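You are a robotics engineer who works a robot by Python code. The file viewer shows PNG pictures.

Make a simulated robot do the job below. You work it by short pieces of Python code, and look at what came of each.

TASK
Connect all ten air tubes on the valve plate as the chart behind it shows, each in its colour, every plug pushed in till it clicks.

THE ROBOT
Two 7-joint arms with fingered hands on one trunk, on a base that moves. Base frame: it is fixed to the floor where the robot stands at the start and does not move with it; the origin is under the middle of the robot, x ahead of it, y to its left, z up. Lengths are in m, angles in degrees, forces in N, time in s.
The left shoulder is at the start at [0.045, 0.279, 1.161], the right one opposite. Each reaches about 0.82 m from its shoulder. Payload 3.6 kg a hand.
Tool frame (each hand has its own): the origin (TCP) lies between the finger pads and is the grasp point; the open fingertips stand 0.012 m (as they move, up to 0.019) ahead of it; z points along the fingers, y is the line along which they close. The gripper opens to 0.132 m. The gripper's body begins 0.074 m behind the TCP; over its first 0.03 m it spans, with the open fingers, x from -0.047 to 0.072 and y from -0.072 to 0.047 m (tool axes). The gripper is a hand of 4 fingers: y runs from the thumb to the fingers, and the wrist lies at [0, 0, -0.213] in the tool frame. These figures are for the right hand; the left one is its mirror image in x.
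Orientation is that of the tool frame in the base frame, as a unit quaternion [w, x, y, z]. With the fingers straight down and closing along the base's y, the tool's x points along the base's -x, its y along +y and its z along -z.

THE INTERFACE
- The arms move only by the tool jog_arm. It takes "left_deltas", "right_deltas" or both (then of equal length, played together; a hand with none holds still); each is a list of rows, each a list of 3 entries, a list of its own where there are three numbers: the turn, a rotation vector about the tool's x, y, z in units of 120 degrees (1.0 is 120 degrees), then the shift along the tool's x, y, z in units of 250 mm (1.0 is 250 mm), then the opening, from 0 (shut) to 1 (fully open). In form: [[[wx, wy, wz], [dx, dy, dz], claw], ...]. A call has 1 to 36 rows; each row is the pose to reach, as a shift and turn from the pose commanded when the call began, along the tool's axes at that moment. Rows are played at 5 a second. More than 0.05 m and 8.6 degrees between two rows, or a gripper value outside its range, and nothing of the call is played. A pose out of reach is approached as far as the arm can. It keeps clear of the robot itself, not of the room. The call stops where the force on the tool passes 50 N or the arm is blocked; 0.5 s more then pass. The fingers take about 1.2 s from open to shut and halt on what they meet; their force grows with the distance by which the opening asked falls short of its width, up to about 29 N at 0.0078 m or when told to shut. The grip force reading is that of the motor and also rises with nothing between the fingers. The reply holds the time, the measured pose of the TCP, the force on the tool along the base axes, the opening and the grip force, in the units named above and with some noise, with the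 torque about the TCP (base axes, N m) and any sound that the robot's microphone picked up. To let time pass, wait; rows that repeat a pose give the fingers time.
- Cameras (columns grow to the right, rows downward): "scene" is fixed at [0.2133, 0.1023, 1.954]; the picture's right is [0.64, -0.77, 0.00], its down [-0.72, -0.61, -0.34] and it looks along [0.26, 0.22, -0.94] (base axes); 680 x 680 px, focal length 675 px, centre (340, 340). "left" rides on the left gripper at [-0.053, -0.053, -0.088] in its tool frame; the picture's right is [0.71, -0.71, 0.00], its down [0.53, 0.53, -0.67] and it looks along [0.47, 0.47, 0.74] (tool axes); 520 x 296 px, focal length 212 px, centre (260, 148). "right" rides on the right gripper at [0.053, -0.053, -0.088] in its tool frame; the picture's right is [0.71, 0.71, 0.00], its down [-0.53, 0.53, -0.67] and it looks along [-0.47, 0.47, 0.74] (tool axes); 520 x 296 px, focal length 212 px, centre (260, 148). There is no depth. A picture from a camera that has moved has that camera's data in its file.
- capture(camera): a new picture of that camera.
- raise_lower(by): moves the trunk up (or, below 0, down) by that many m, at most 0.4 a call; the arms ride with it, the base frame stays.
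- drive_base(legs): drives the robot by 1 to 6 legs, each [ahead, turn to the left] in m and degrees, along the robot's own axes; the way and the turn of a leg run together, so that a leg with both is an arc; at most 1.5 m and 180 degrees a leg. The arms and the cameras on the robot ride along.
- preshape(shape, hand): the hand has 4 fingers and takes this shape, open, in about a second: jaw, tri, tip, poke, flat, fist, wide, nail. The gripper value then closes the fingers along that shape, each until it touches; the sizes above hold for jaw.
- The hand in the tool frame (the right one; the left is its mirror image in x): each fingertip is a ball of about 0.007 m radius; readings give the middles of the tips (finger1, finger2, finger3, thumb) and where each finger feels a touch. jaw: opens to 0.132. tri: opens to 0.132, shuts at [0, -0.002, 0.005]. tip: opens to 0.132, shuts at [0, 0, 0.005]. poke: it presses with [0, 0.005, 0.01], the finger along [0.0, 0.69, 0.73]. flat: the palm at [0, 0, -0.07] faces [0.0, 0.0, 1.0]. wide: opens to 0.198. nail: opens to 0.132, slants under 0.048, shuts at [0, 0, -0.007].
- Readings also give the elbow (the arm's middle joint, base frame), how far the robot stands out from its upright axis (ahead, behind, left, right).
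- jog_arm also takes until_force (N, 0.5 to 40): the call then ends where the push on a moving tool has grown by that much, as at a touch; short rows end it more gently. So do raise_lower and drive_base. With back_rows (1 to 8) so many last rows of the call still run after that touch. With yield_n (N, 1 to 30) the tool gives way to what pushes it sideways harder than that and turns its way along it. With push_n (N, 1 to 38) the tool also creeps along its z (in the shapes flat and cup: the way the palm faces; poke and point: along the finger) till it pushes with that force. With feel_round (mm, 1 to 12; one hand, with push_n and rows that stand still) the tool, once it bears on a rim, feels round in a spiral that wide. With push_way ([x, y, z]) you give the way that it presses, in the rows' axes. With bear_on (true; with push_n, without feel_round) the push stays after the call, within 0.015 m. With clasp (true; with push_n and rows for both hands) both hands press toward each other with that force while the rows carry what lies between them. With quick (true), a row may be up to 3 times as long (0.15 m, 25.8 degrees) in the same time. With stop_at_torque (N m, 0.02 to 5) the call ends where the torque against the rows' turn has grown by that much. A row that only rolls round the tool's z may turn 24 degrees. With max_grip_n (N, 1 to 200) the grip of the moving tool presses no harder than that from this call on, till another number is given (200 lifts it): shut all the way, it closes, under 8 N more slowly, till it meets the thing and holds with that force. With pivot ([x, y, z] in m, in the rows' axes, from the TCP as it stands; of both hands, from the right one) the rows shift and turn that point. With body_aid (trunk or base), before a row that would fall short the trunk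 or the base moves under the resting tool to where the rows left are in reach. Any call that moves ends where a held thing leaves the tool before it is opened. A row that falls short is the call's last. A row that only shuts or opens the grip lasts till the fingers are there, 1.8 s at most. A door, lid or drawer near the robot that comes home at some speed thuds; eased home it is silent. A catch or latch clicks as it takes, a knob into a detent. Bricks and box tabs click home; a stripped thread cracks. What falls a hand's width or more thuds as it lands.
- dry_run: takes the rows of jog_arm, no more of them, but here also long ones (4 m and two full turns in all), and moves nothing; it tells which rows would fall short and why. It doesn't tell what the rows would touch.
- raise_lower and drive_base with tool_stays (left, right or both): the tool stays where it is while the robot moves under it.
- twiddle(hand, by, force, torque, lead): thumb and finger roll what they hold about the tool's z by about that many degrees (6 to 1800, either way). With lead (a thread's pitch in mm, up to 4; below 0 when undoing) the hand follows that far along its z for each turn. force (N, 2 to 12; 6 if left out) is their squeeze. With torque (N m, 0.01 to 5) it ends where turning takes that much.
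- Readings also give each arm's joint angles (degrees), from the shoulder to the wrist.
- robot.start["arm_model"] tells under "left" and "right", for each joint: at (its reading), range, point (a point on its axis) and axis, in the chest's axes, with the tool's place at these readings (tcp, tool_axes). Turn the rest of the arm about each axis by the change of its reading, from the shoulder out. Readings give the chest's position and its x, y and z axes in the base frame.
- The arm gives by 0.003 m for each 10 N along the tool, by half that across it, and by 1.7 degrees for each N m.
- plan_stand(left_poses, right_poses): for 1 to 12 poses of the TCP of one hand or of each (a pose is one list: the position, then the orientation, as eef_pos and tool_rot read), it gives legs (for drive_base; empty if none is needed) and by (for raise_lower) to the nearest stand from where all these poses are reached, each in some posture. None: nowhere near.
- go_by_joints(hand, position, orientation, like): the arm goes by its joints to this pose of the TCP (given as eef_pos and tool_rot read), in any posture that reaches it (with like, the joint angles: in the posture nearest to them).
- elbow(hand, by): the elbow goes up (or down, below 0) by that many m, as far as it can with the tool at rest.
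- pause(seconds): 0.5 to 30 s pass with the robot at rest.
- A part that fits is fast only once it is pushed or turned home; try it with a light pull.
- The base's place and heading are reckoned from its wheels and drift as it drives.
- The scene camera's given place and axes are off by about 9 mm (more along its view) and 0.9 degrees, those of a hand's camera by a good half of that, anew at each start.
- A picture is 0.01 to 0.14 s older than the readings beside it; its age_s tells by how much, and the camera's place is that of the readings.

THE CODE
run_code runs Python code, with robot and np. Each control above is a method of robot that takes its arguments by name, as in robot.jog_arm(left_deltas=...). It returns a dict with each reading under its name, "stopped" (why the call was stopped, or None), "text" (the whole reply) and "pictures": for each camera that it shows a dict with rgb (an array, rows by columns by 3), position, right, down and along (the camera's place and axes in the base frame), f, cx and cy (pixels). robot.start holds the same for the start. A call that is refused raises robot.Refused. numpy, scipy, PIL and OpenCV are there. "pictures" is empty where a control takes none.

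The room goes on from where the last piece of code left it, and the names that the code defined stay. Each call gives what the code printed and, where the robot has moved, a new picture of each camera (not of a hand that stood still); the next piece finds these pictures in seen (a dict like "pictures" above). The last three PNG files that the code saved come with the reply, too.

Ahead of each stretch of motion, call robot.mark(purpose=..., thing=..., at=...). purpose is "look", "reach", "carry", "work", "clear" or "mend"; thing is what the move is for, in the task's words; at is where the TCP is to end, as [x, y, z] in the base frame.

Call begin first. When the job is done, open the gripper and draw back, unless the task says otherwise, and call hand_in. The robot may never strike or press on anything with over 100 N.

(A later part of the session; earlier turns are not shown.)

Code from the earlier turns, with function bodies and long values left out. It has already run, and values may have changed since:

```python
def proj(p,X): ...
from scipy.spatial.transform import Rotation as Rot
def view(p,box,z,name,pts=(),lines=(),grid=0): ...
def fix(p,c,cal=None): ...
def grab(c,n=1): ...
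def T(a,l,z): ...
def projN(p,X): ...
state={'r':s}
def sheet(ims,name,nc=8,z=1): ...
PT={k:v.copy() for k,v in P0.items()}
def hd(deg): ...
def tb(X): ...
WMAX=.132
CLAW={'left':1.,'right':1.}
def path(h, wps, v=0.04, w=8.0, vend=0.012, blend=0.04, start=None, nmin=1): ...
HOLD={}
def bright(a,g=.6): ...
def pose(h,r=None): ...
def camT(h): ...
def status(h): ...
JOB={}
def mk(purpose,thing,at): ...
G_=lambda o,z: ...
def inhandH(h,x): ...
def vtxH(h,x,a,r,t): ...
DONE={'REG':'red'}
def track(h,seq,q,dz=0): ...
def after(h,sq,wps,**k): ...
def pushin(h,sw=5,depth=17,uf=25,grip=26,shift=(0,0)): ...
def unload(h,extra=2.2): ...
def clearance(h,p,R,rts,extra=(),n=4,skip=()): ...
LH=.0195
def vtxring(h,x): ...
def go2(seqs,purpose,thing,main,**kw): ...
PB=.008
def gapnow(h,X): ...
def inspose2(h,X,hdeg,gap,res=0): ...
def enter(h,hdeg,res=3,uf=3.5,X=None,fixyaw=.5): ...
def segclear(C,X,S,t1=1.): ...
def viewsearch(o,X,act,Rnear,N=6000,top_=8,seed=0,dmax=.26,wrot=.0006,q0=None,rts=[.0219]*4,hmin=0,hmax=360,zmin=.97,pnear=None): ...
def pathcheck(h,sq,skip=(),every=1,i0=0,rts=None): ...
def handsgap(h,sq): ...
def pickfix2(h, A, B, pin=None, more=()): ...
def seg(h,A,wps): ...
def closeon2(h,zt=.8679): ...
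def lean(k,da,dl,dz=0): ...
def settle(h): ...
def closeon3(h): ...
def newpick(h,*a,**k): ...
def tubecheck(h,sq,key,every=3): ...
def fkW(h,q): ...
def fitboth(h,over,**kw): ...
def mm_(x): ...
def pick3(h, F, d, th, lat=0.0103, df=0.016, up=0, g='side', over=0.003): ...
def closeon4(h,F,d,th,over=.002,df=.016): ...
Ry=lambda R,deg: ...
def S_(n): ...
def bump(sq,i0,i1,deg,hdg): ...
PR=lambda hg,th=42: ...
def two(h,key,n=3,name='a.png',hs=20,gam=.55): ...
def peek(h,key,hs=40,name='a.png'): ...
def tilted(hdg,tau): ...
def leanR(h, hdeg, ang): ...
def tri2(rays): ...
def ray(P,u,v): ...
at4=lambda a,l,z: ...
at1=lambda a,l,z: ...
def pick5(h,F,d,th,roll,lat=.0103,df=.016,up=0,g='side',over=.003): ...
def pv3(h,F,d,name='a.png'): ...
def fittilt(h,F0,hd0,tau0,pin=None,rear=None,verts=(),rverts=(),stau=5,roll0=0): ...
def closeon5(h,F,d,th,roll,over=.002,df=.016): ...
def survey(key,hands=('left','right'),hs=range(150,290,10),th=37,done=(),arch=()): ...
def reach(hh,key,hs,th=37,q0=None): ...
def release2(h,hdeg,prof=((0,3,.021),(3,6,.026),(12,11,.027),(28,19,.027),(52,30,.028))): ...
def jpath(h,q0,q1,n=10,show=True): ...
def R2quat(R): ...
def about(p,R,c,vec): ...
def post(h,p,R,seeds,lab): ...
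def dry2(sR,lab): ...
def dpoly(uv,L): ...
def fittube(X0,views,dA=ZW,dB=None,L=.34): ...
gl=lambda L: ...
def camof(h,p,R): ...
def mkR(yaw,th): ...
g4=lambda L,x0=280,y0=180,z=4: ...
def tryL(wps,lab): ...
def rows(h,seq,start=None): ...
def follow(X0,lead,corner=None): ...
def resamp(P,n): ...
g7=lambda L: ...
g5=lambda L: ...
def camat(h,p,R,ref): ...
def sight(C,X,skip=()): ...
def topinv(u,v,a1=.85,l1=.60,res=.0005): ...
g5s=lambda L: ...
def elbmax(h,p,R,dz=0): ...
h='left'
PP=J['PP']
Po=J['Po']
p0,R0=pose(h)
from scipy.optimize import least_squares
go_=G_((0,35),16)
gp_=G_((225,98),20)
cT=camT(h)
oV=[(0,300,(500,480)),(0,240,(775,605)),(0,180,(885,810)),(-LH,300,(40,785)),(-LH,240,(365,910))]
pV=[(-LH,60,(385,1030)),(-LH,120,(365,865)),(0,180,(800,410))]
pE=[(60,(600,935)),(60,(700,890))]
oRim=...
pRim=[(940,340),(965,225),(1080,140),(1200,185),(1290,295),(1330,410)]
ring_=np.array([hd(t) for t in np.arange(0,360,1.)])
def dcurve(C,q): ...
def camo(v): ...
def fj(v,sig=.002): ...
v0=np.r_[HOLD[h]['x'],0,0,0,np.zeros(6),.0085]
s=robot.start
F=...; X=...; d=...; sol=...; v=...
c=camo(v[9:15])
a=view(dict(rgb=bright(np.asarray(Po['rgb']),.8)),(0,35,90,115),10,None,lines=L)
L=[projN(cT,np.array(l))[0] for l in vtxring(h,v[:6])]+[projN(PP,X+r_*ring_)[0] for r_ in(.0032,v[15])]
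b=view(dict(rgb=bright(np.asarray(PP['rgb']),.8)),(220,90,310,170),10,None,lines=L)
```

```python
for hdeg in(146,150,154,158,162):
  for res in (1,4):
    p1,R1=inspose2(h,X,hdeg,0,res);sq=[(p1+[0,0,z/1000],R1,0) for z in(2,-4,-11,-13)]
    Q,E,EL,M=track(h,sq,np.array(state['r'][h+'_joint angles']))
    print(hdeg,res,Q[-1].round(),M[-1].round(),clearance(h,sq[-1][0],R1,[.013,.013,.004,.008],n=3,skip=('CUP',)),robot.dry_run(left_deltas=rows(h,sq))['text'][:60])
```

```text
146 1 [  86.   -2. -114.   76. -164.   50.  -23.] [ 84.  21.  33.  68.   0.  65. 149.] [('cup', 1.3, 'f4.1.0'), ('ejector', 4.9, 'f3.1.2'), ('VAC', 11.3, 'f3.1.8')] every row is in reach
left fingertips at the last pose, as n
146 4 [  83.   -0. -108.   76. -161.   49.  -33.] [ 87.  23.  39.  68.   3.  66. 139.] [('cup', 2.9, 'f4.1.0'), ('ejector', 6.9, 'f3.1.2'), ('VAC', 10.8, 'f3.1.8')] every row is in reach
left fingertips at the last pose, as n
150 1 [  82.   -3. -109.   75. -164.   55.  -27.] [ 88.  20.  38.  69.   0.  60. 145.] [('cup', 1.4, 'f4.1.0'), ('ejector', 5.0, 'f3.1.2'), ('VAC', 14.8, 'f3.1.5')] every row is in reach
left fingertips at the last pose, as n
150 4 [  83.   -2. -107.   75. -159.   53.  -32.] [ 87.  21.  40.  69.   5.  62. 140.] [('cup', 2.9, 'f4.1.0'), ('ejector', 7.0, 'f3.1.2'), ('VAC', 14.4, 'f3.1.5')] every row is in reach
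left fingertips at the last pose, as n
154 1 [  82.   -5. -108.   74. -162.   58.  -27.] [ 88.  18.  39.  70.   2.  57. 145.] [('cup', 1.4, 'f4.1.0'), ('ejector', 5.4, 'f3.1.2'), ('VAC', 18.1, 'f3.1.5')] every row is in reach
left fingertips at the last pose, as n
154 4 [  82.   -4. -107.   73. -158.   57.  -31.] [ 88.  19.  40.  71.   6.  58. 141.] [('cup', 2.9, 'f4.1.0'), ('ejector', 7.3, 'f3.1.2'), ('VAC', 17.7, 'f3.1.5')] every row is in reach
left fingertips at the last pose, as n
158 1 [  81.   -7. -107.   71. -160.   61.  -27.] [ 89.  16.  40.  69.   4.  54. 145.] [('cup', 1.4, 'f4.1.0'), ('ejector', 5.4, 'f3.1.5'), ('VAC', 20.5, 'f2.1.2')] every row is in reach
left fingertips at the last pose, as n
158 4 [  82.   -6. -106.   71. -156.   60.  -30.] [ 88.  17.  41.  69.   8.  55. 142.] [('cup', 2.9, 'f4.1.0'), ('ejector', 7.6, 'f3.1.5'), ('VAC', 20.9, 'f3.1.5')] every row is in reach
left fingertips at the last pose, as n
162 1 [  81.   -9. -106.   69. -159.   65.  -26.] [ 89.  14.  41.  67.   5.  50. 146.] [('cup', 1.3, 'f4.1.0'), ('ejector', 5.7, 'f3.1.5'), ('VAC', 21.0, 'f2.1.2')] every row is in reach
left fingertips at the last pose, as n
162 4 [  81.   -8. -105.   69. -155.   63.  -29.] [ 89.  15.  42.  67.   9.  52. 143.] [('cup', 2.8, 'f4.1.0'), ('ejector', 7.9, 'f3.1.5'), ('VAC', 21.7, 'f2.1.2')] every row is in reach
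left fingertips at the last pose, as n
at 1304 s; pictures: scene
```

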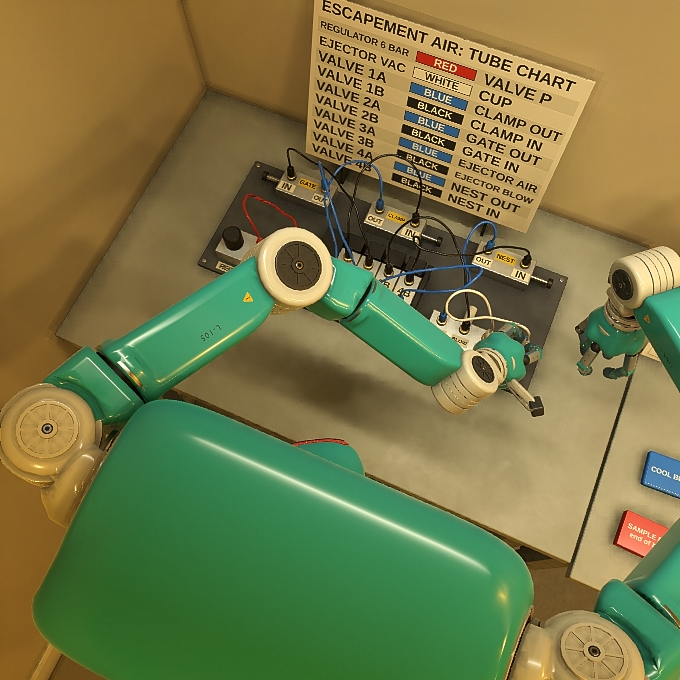

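```python
vv=enter(h,156,res=4)
print(state['r'].get('heard'),state['r']['stopped'])
two(h,'CUP',n=2,hs=48,gam=.75)
```

```text
>> stopped in row 7 (left hand): the force on the tool changed by as much as was asked; the commanded pose now lies on the row's line, as far along as the tool got
t1306.4 left tcp [ 0.6673 -0.0644  0.9275] F [ 0.2  0.4 -0.8] w 0.0145 g 9.4 q [  84   -4 -106   75 -156   58  -29] elb [0.52 0.25 1.22] left extent 0.455
   tips [[-13.3, 0.0, 4.5], [-0.2, 12.7, 4.4], [4.6, -0.2, 0.1], [-0.2, -8.3, 1.9]] z [931.8 932.  924.8 921.7] touch [[-12, 4, 9], [-4, 12, 8], None, None]
pin tip - hole (mm) [-0.6 -1.8 -3.4] tilt 4.5 top leans [ 0.08 -0.01]
None stopped in row 7 (left hand): the force on the tool changed by as much as was asked; the commanded pose now lies on the row's line, as far along as the tool got
at 1308 s; pictures: scene, left, a.png
```

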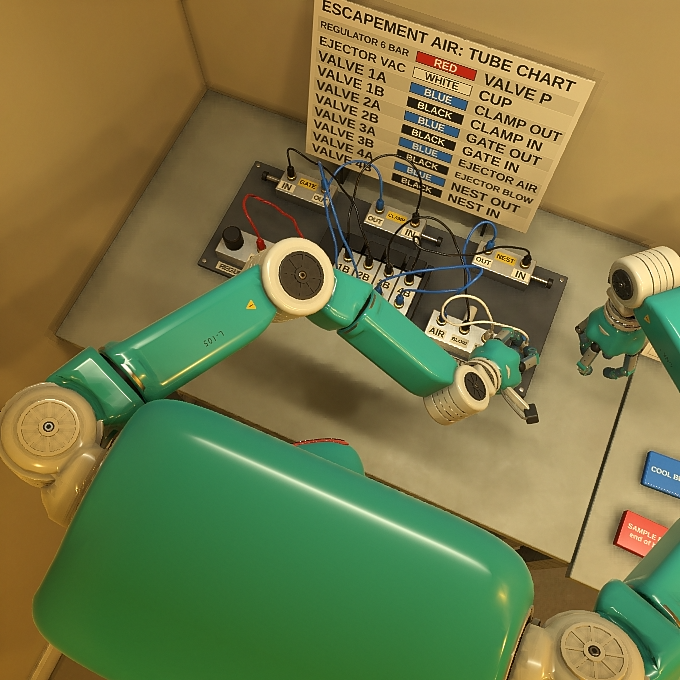

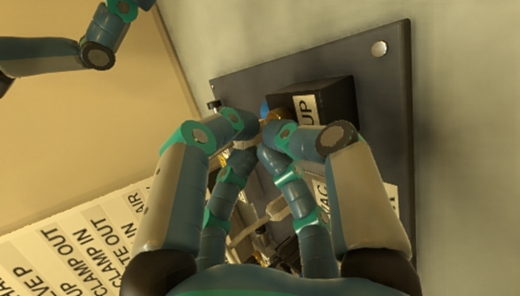

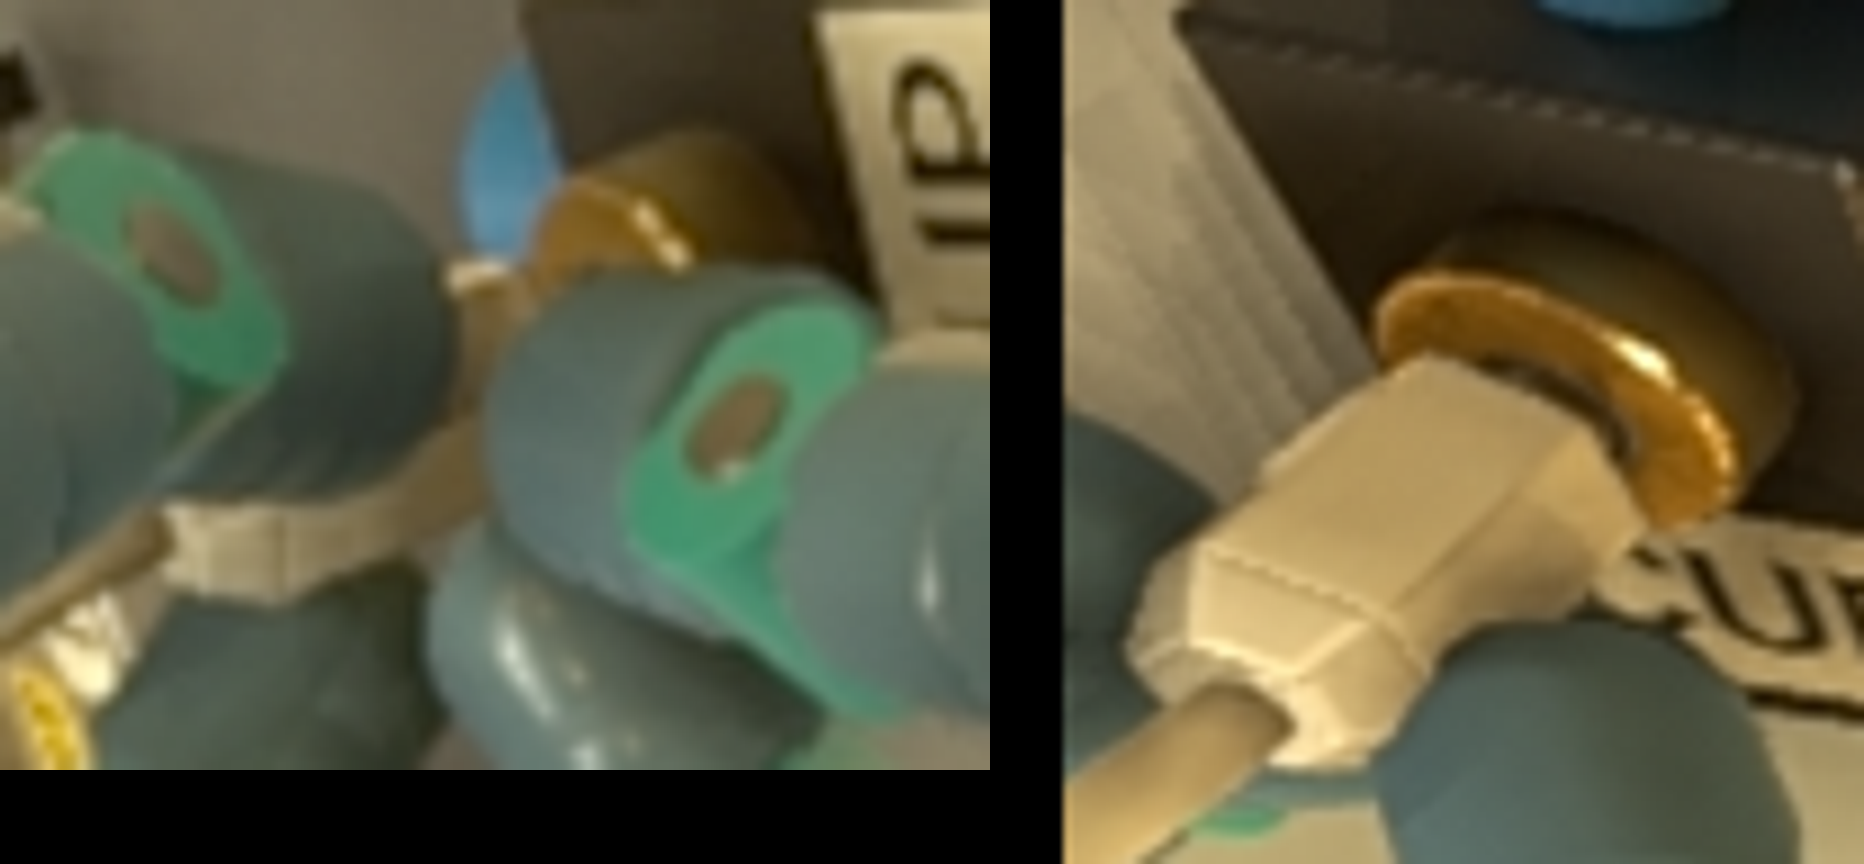

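```python
r=pushin(h,sw=3,depth=18,shift=(-.8,1.0))
print(r.get('heard'),r['stopped'])
two(h,'CUP',n=2,hs=48,gam=.75)
```

```text
>> heard snap
t1311.8 left tcp [ 0.6667 -0.0633  0.9205] F [ 1.9 -1.9 18.3] w 0.0095 g 25.4 q [  84   -4 -106   73 -154   57  -30] elb [0.52 0.25 1.21] left extent 0.456
   tips [[-13.3, 0.0, 4.5], [0.0, 12.1, 4.4], [-15.6, 0.0, -13.3], [0.3, 0.9, -2.8]] z [924.6 924.3 937.3 922.6] touch [[-12, 3, 8], [-4, 11, 10], None, None]
pin tip - hole (mm) [ -1.7  -0.4 -10.7] tilt 6.0 top leans [ 0.1  -0.02]
snap None
at 1313 s; pictures: scene, left, a.png
```

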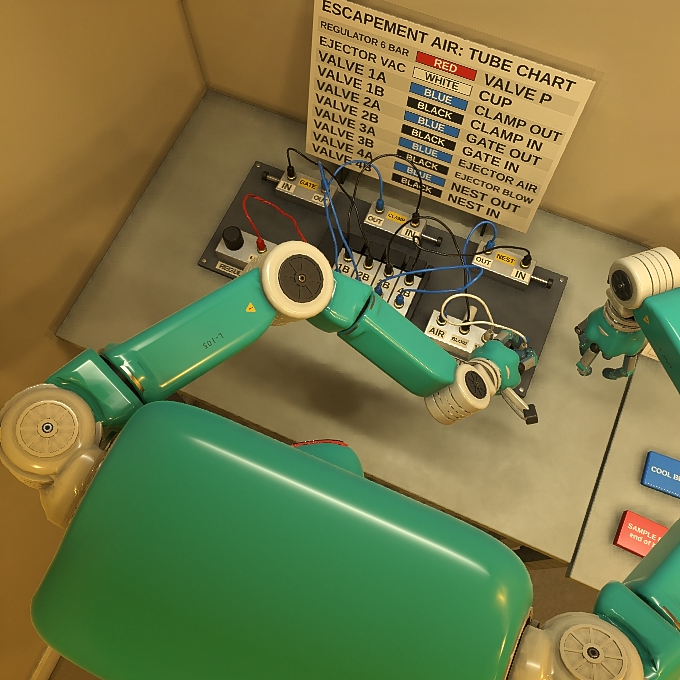

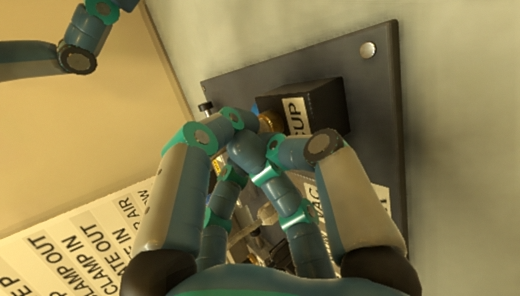

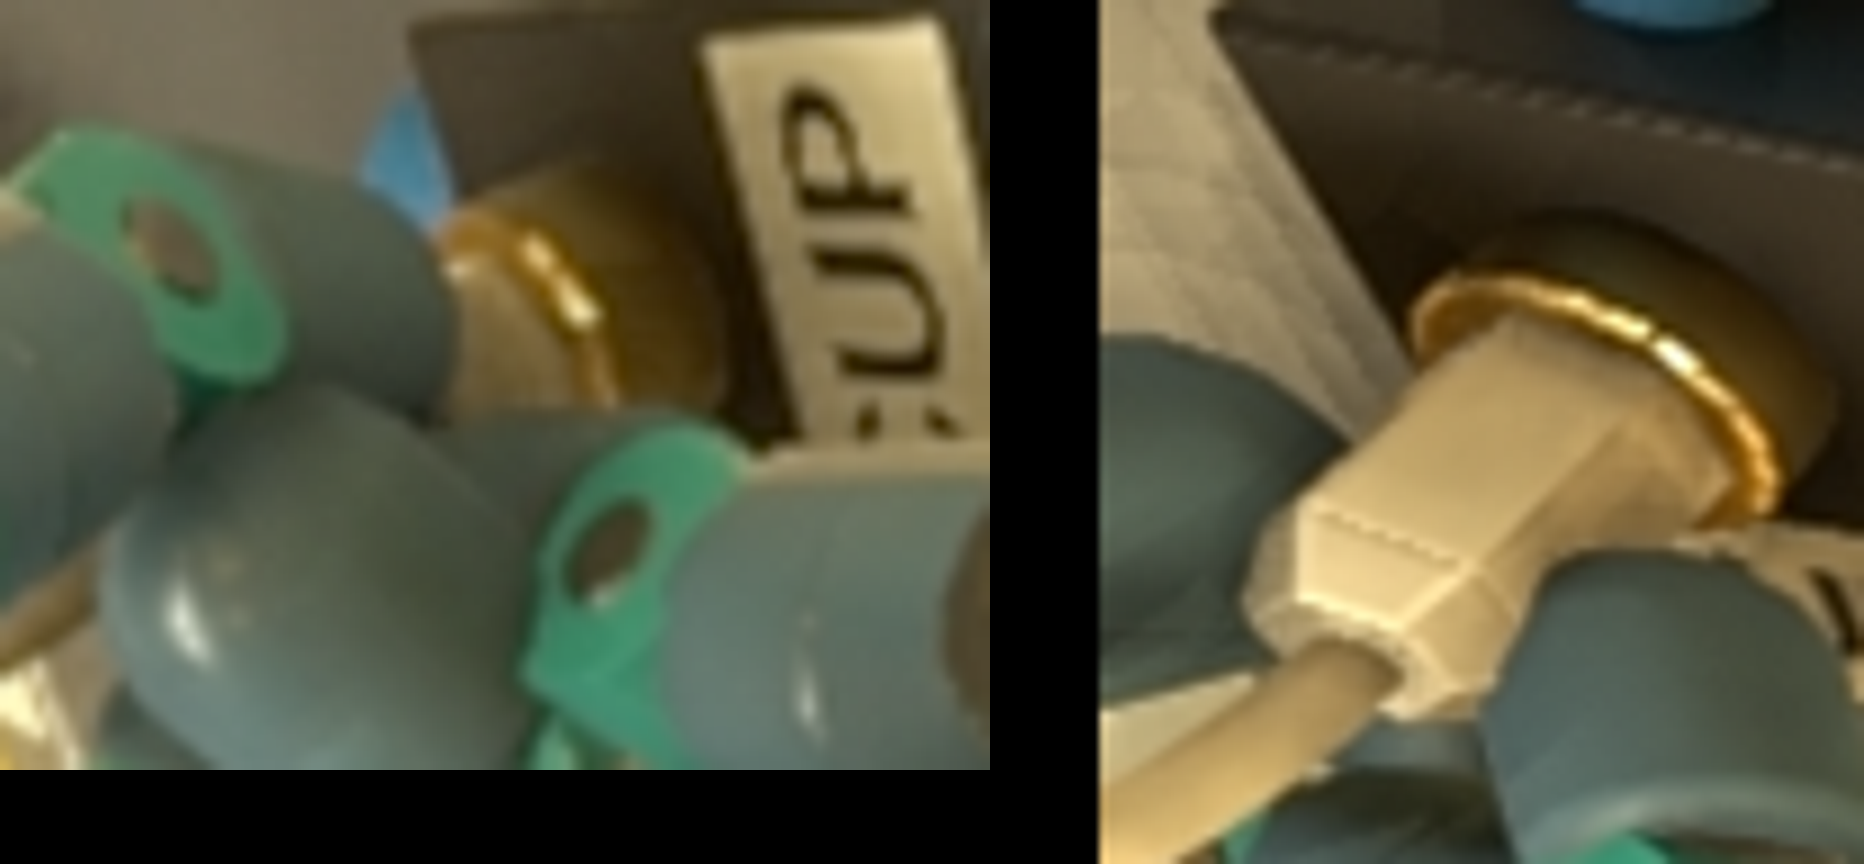

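```python
DONE['CUP']='white'
mk('work','white tube plug (CUP end)',pose(h)[0]+[0,0,.003])
r=unload(h,extra=3)
Ps=fix(grab('scene',3),'scene')
view(dict(rgb=bright(np.asarray(Ps['rgb']),.8)),(410,260,590,440),7,'a.png');None
```

```text
t1314.8 left tcp [ 0.666  -0.0625  0.9223] F [ 2.7 -0.5 -3.7] w 0.0063 g 25.5 q [  85   -4 -106   74 -152   57  -31] elb [0.52 0.25 1.22] left extent 0.455
   tips [[-12.7, 0.2, 6.4], [0.1, 12.3, 5.0], [-15.6, 0.0, -13.3], [0.3, 0.9, -2.8]] z [924.8 925.6 939.2 924.5] touch [[-13, 2, 8], [-3, 10, 11], None, None]
at 1315 s; pictures: scene, a.png
```

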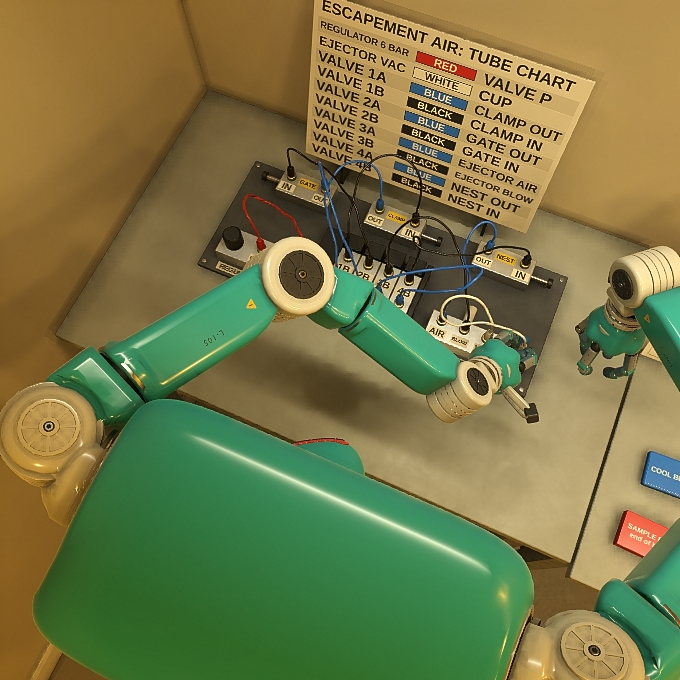

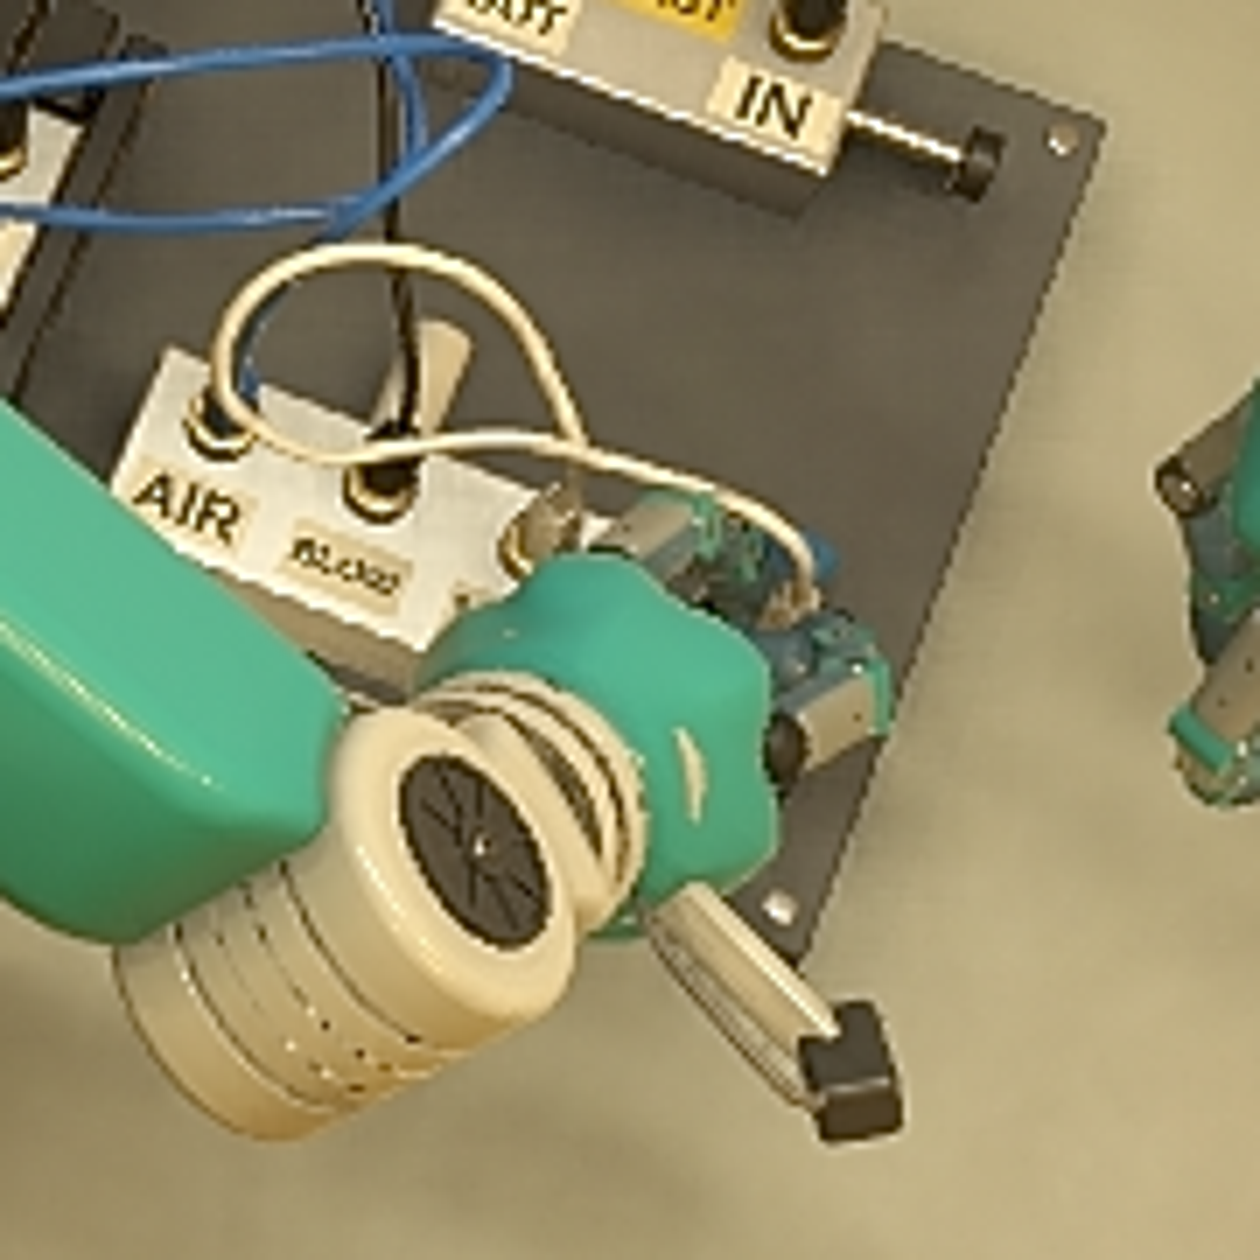

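```python
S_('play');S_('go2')
pR,RR=pose('right');print(tb(pR),tb(RR[:,2]).round(2),CLAW,WMAX)
sqL0=release2(h,164)
Ps=fix(grab('scene',1),'scene')
for tgt,Rt in [(T(.50,.30,1.0),PR(150,25)),(T(.47,.36,1.0),PR(165,25)),(T(.50,.36,1.0),PR(180,20)),(T(.50,.36,1.0),PR(170,40))]:
    sqL=after(h,sqL0,[(T(.555,.02,.985),PR(160,-25),.04),(T(.52,.16,1.0),PR(155,5),.07),(tgt,Rt,.09)],v=.045,w=8)
    pathcheck(h,sqL,skip=('CUP',))
    Q,E,EL,M=track(h,sqL,np.array(state['r'][h+'_joint angles']));print('  elbow',EL[-1].round(2),proj(Ps,T(*EL[-1])).round(),'wrist',proj(Ps,tgt+Rt@[0,0,-.213]).round(),'tcp',proj(Ps,tgt).round(),Q[-1].round())
```

```text
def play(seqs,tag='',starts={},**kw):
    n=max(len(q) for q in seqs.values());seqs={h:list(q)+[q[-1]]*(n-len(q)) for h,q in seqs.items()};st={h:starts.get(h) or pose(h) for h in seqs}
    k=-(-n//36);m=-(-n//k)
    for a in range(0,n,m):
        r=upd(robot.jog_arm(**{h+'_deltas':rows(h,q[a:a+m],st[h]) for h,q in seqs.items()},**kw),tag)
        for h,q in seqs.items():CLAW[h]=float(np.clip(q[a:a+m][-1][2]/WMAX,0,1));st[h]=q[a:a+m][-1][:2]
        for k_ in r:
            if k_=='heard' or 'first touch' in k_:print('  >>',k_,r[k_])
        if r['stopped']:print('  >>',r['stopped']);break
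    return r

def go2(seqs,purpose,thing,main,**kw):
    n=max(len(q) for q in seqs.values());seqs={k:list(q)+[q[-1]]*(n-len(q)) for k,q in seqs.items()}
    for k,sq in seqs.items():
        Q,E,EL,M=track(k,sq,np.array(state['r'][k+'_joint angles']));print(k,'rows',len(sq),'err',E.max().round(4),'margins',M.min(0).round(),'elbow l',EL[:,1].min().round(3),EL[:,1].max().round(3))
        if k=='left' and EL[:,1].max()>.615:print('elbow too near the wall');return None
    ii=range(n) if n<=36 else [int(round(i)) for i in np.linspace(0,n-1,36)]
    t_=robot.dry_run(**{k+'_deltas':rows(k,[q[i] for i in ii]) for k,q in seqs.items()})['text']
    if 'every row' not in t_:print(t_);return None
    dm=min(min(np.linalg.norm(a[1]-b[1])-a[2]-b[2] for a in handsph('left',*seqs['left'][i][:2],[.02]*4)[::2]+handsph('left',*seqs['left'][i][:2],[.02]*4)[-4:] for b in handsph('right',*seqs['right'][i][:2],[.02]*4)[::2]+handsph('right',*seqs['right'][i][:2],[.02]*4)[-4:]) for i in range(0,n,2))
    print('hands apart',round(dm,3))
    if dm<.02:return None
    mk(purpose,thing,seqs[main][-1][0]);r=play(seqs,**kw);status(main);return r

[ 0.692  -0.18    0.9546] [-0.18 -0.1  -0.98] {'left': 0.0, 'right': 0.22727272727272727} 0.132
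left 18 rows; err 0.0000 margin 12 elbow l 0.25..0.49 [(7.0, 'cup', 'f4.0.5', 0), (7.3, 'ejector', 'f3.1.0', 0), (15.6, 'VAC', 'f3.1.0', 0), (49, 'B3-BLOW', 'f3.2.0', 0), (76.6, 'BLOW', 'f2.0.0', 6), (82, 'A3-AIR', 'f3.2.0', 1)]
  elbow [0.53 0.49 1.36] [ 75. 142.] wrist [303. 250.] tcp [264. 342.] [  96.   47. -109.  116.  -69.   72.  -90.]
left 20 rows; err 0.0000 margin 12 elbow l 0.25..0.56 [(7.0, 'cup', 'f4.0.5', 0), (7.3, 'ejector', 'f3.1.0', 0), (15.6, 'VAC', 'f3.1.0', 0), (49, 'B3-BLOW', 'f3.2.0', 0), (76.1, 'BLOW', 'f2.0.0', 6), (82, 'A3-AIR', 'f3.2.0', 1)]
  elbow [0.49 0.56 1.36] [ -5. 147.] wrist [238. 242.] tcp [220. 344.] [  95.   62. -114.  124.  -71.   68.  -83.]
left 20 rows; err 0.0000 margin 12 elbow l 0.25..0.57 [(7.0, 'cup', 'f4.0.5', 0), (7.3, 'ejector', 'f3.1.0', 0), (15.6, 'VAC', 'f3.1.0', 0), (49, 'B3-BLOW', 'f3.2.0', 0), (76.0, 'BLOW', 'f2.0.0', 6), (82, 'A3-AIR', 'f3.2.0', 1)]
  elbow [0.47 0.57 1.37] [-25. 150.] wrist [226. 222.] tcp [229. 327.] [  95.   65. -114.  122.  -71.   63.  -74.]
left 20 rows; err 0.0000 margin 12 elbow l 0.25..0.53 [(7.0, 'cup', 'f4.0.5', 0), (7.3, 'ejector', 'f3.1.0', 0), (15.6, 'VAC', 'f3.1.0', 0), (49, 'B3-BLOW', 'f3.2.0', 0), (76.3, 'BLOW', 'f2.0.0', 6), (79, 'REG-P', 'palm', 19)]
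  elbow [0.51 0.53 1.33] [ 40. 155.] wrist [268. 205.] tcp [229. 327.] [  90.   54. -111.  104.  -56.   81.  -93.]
at 1315 s; pictures: none, as the robot has not moved
```

```python
p0,R0=pose(h);print(tb(R0[:,2]).round(2),tb(PR(160,-30)[:,2]).round(2),tb(PR(160,-45)[:,2]).round(2))
print({k:proj(Ps,v_).round().tolist() for k,v_ in PT.items()})
for tgt,Rt in [(T(.53,.27,.97),PR(160,-30)),(T(.52,.30,.96),PR(160,-20)),(T(.50,.30,.95),PR(150,-15)),(T(.50,.22,.96),PR(160,-30)),(T(.50,.34,.94),PR(170,-10))]:
    sqL=after(h,sqL0,[(T(.555,.03,.975),PR(160,-35),.04),(tgt,Rt,.09)],v=.045,w=8)
    pathcheck(h,sqL,skip=('CUP',),i0=5)
    Q,E,EL,M=track(h,sqL,np.array(state['r'][h+'_joint angles']));print('  elbow',EL[-1].round(2),proj(Ps,T(*EL[-1])).round(),'wrist',tb(tgt+Rt@[0,0,-.213]).round(2),proj(Ps,tgt+Rt@[0,0,-.213]).round(),'tcp',proj(Ps,tgt).round(),Q[-1].round(),robot.dry_run(left_deltas=rows(h,sqL))['text'][:80])
```

```text
[ 0.68 -0.32 -0.66] [ 0.47 -0.17 -0.87] [ 0.66 -0.24 -0.71]
{'A1': [338.0, 278.0], 'A2': [358.0, 286.0], 'A3': [378.0, 294.0], 'A4': [399.0, 302.0], 'AIR': [442.0, 319.0], 'B1': [348.0, 256.0], 'B2': [368.0, 264.0], 'B3': [389.0, 271.0], 'B4': [409.0, 280.0], 'BLOW': [465.0, 328.0], 'CI': [415.0, 221.0], 'CO': [380.0, 208.0], 'CUP': [521.0, 350.0], 'GI': [291.0, 174.0], 'GO': [325.0, 187.0], 'NI': [526.0, 263.0], 'NO': [489.0, 249.0], 'P': [317.0, 269.0], 'REG': [261.0, 248.0], 'VAC': [488.0, 337.0], 'bk1L': [324.0, 385.0], 'bk1R': [533.0, 473.0], 'bk2L': [312.0, 414.0], 'bk2R': [522.0, 508.0], 'bk3R': [315.0, 331.0], 'bk4F': [236.0, 126.0], 'bk4N': [144.0, 282.0], 'bl1L': [356.0, 354.0], 'bl1R': [563.0, 440.0], 'bl2L': [191.0, 346.0], 'bl2R': [388.0, 429.0], 'bl3L': [246.0, 402.0], 'bl3R': [451.0, 493.0], 'bl4F': [265.0, 131.0], 'bl4N': [175.0,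 289.0], 'cornerFL': [56.0, 335.0], 'knob': [232.0, 234.0], 'redL': [271.0, 338.0], 'redR': [473.0, 417.0], 'whF': [241.0, 152.0], 'whN': [148.0, 314.0], 'bk3L': [132.0, 255.0], 'red2': [223.0, 336.0]}
left 16 rows; err 0.0000 margin 0 elbow l 0.25..0.51 [(55.5, 'VAC', 'f2.0.0', 5), (55.5, 'ejector', 'f3.0.0', 5), (65.5, 'cup', 'f3.0.0', 5), (71, 'B3-BLOW', 'f2.1.0', 5), (77.0, 'BLOW', 'f2.0.0', 6), (80.2, 'table', 'f3.0.0', 15)]
  elbow [0.52 0.51 1.34] [ 62. 150.] wrist [0.43 0.31 1.15] [219. 346.] tcp [292. 339.] [  94.   49. -125.  144. -158.   64.  -17.] every row is in reach
left fingertips at the last pose, as now bent (base frame)
left 17 rows; err 0.0000 margin 2 elbow l 0.25..0.54 [(55.2, 'VAC', 'f2.0.0', 5), (55.2, 'ejector', 'f3.0.0', 5), (65.0, 'cup', 'f3.0.0', 5), (71, 'B3-BLOW', 'f2.1.0', 5), (75.7, 'table', 'f3.0.0', 16), (76.4, 'BLOW', 'f2.0.0', 6)]
  elbow [0.5  0.54 1.35] [ 28. 148.] wrist [0.45 0.32 1.16] [213. 325.] tcp [273. 340.] [  94.   55. -125.  142. -145.   55.  -30.] every row is in reach
left fingertips at the last pose, as now bent (base frame)
left 17 rows; err 0.0000 margin 2 elbow l 0.25..0.54 [(55.3, 'VAC', 'f2.0.0', 5), (55.3, 'ejector', 'f3.0.0', 5), (65.2, 'cup', 'f3.0.0', 5), (68.6, 'table', 'f3.0.0', 16), (71, 'B3-BLOW', 'f2.1.0', 5), (76.6, 'BLOW', 'f2.0.0', 6)]
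  elbow [0.5  0.54 1.35] [ 28. 150.] wrist [0.45 0.33 1.16] [212. 325.] tcp [268. 353.] [  94.   56. -125.  141. -141.   51.  -43.] every row is in reach
left fingertips at the last pose, as now bent (base frame)
left 15 rows; err 0.0000 margin 1 elbow l 0.25..0.43 [(55.5, 'VAC', 'f2.0.0', 5), (55.5, 'ejector', 'f3.0.0', 5), (65.5, 'cup', 'f3.0.0', 5), (70.2, 'table', 'f3.0.0', 14), (71, 'B3-BLOW', 'f2.1.0', 5), (77.0, 'BLOW', 'f2.0.0', 6)]
  elbow [0.55 0.43 1.32] [143. 163.] wrist [0.4  0.26 1.14] [245. 384.] tcp [313. 370.] [  95.   33. -123.  143. -155.   72.   -5.] every row is in reach
left fingertips at the last pose, as now bent (base frame)
left 18 rows; err 0.0000 margin 4 elbow l 0.25..0.56 [(55.3, 'VAC', 'f2.0.0', 5), (55.3, 'ejector', 'f3.0.0', 5), (61.7, 'table', 'f3.0.0', 17), (65.1, 'cup', 'f3.0.0', 5), (71, 'B3-BLOW', 'f2.1.0', 5), (76.5, 'BLOW', 'f2.0.0', 6)]
  elbow [0.49 0.56 1.34] [  5. 156.] wrist [0.46 0.35 1.15] [205. 314.] tcp [246. 345.] [  92.   60. -125.  139. -133.   52.  -34.] every row is in reach
left fingertips at the last pose, as now bent (base frame)
at 1315 s; pictures: scene
```

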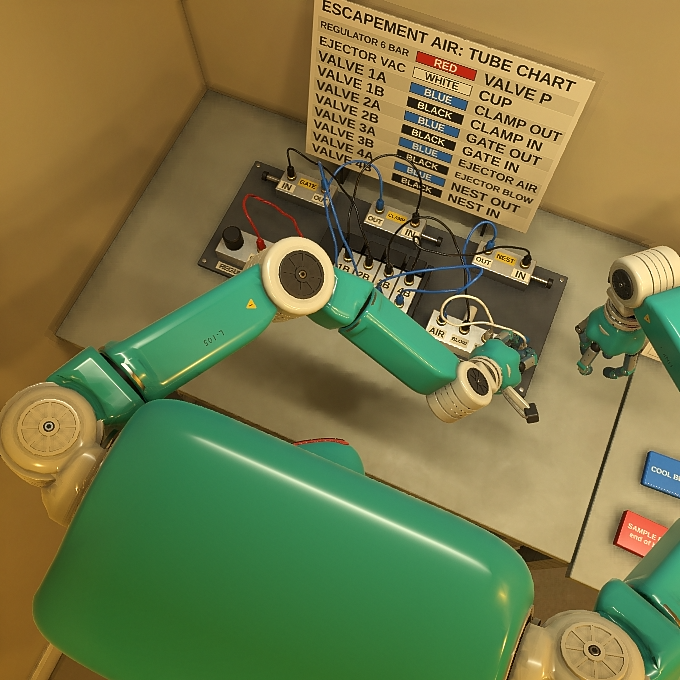

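```python
sqL=after(h,sqL0,[(T(.555,.02,.975),PR(160,-25),.04),(T(.50,.33,.955),PR(165,-5),.10)],v=.045,w=8)
pathcheck(h,sqL,skip=('CUP',))
sqR=path('right',[(T(.66,-.19,.985),RR,.05),(T(.54,-.20,.995),RR,.10)],v=.03,nmin=10)
pathcheck('right',sqR)
r=go2({'left':sqL,'right':sqR},'clear','white tube plug (CUP end)','left',max_grip_n=7)
status('right');print(r and r.get('heard'))
```

```text
left 18 rows; err 0.0000 margin 6 elbow l 0.25..0.55 [(7.0, 'cup', 'f4.0.5', 0), (7.3, 'ejector', 'f3.1.0', 0), (15.6, 'VAC', 'f3.1.0', 0), (49, 'B3-BLOW', 'f3.2.0', 0), (74.4, 'BLOW', 'f2.0.2', 6), (79.5, 'table', 'f3.0.0', 17)]
right 10 rows; err 0.0000 margin 16 elbow l -0.43..-0.34 [(75.8, 'CUP', 'f4.1.0', 0), (84.0, 'cup', 'f4.1.0', 0), (88.3, 'table', 'f4.0.0', 0), (123.4, 'plate', 'f4.0.8', 8), (151, 'B4-NI', 'cam', 0), (167, 'B3-BLOW', 'f4.2.0', 0)]
left rows 18 err 0.0 margins [ 70.  19.  23.   7.  12.  49. 126.] elbow l 0.251 0.549
right rows 18 err 0.0 margins [109.  69.  83.  23.  62.  16. 157.] elbow l -0.427 -0.345
hands apart 0.055
t1319.2 left tcp [0.5    0.3317 0.957 ] F [0.3 0.1 0.7] w 0.0991 g 0.0 q [  84   64 -110  138 -118   59  -53] elb [0.47 0.58 1.33] left extent 0.658
   tips [[-56.0, -0.8, 6.9], [-0.3, 55.9, 6.2], [55.6, 0.4, 6.9], [0.4, -56.2, 6.5]] z [953.5 954.3 946.7 947. ] touch []
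t1319.2 right tcp [ 0.5393 -0.2009  0.9936] F [0.2 0.3 0.3] w 0.0989 g 0.1 q [ 50  64 -56 120 -97  99   5] elb [ 0.42 -0.43  1.22] left extent 0.658
   tips [[57.0, -0.1, 5.8], [0.0, 57.2, 5.3], [-57.2, 0.0, 4.8], [0.1, -55.9, 5.6]] z [981.7 998.5 995.2 978.3] touch []
None
at 1319 s; pictures: scene, right, left
```

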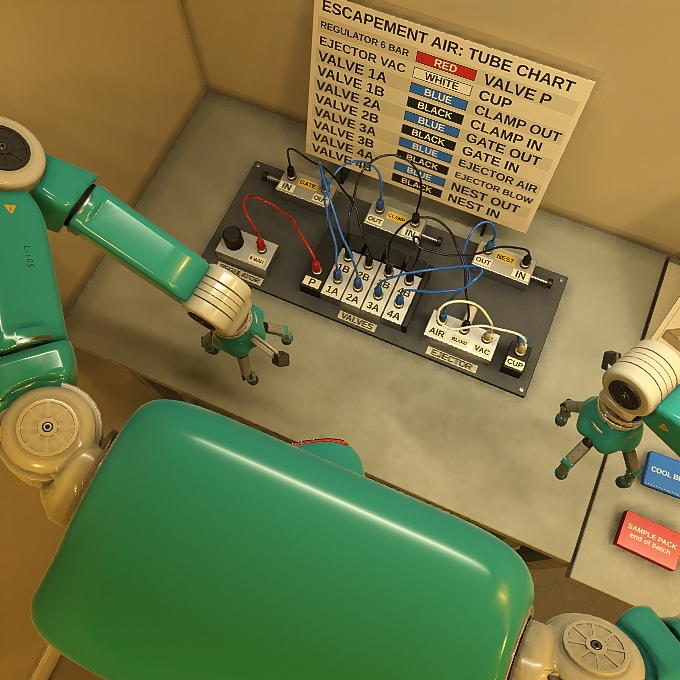

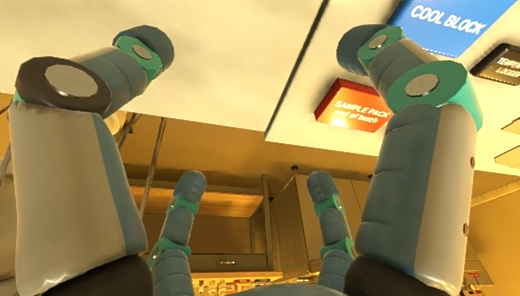

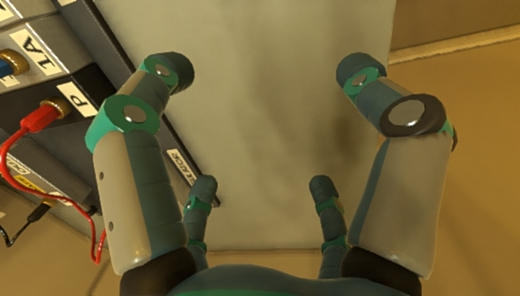

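```python
Ps=fix(grab('scene',8),'scene')
im=dict(rgb=bright(np.asarray(Ps['rgb']),.75))
view(im,(215,135,455,335),7,'a.png');view(im,(365,190,575,390),7,'b.png')
view(im,(300,0,610,240),4,'c.png')
print(DONE,len(DONE))
```

```text
{'REG': 'red', 'P': 'red', 'A1': 'blue', 'CO': 'blue', 'B1': 'black', 'CI': 'black', 'A2': 'blue', 'GO': 'blue', 'B2': 'black', 'GI': 'black', 'BLOW': 'black', 'B3': 'black', 'B4': 'black', 'A4': 'blue', 'NO': 'blue', 'NI': 'black', 'A3': 'blue', 'AIR': 'blue', 'VAC': 'white', 'CUP': 'white'} 20
at 1319 s; pictures: a.png, b.png, c.png
```

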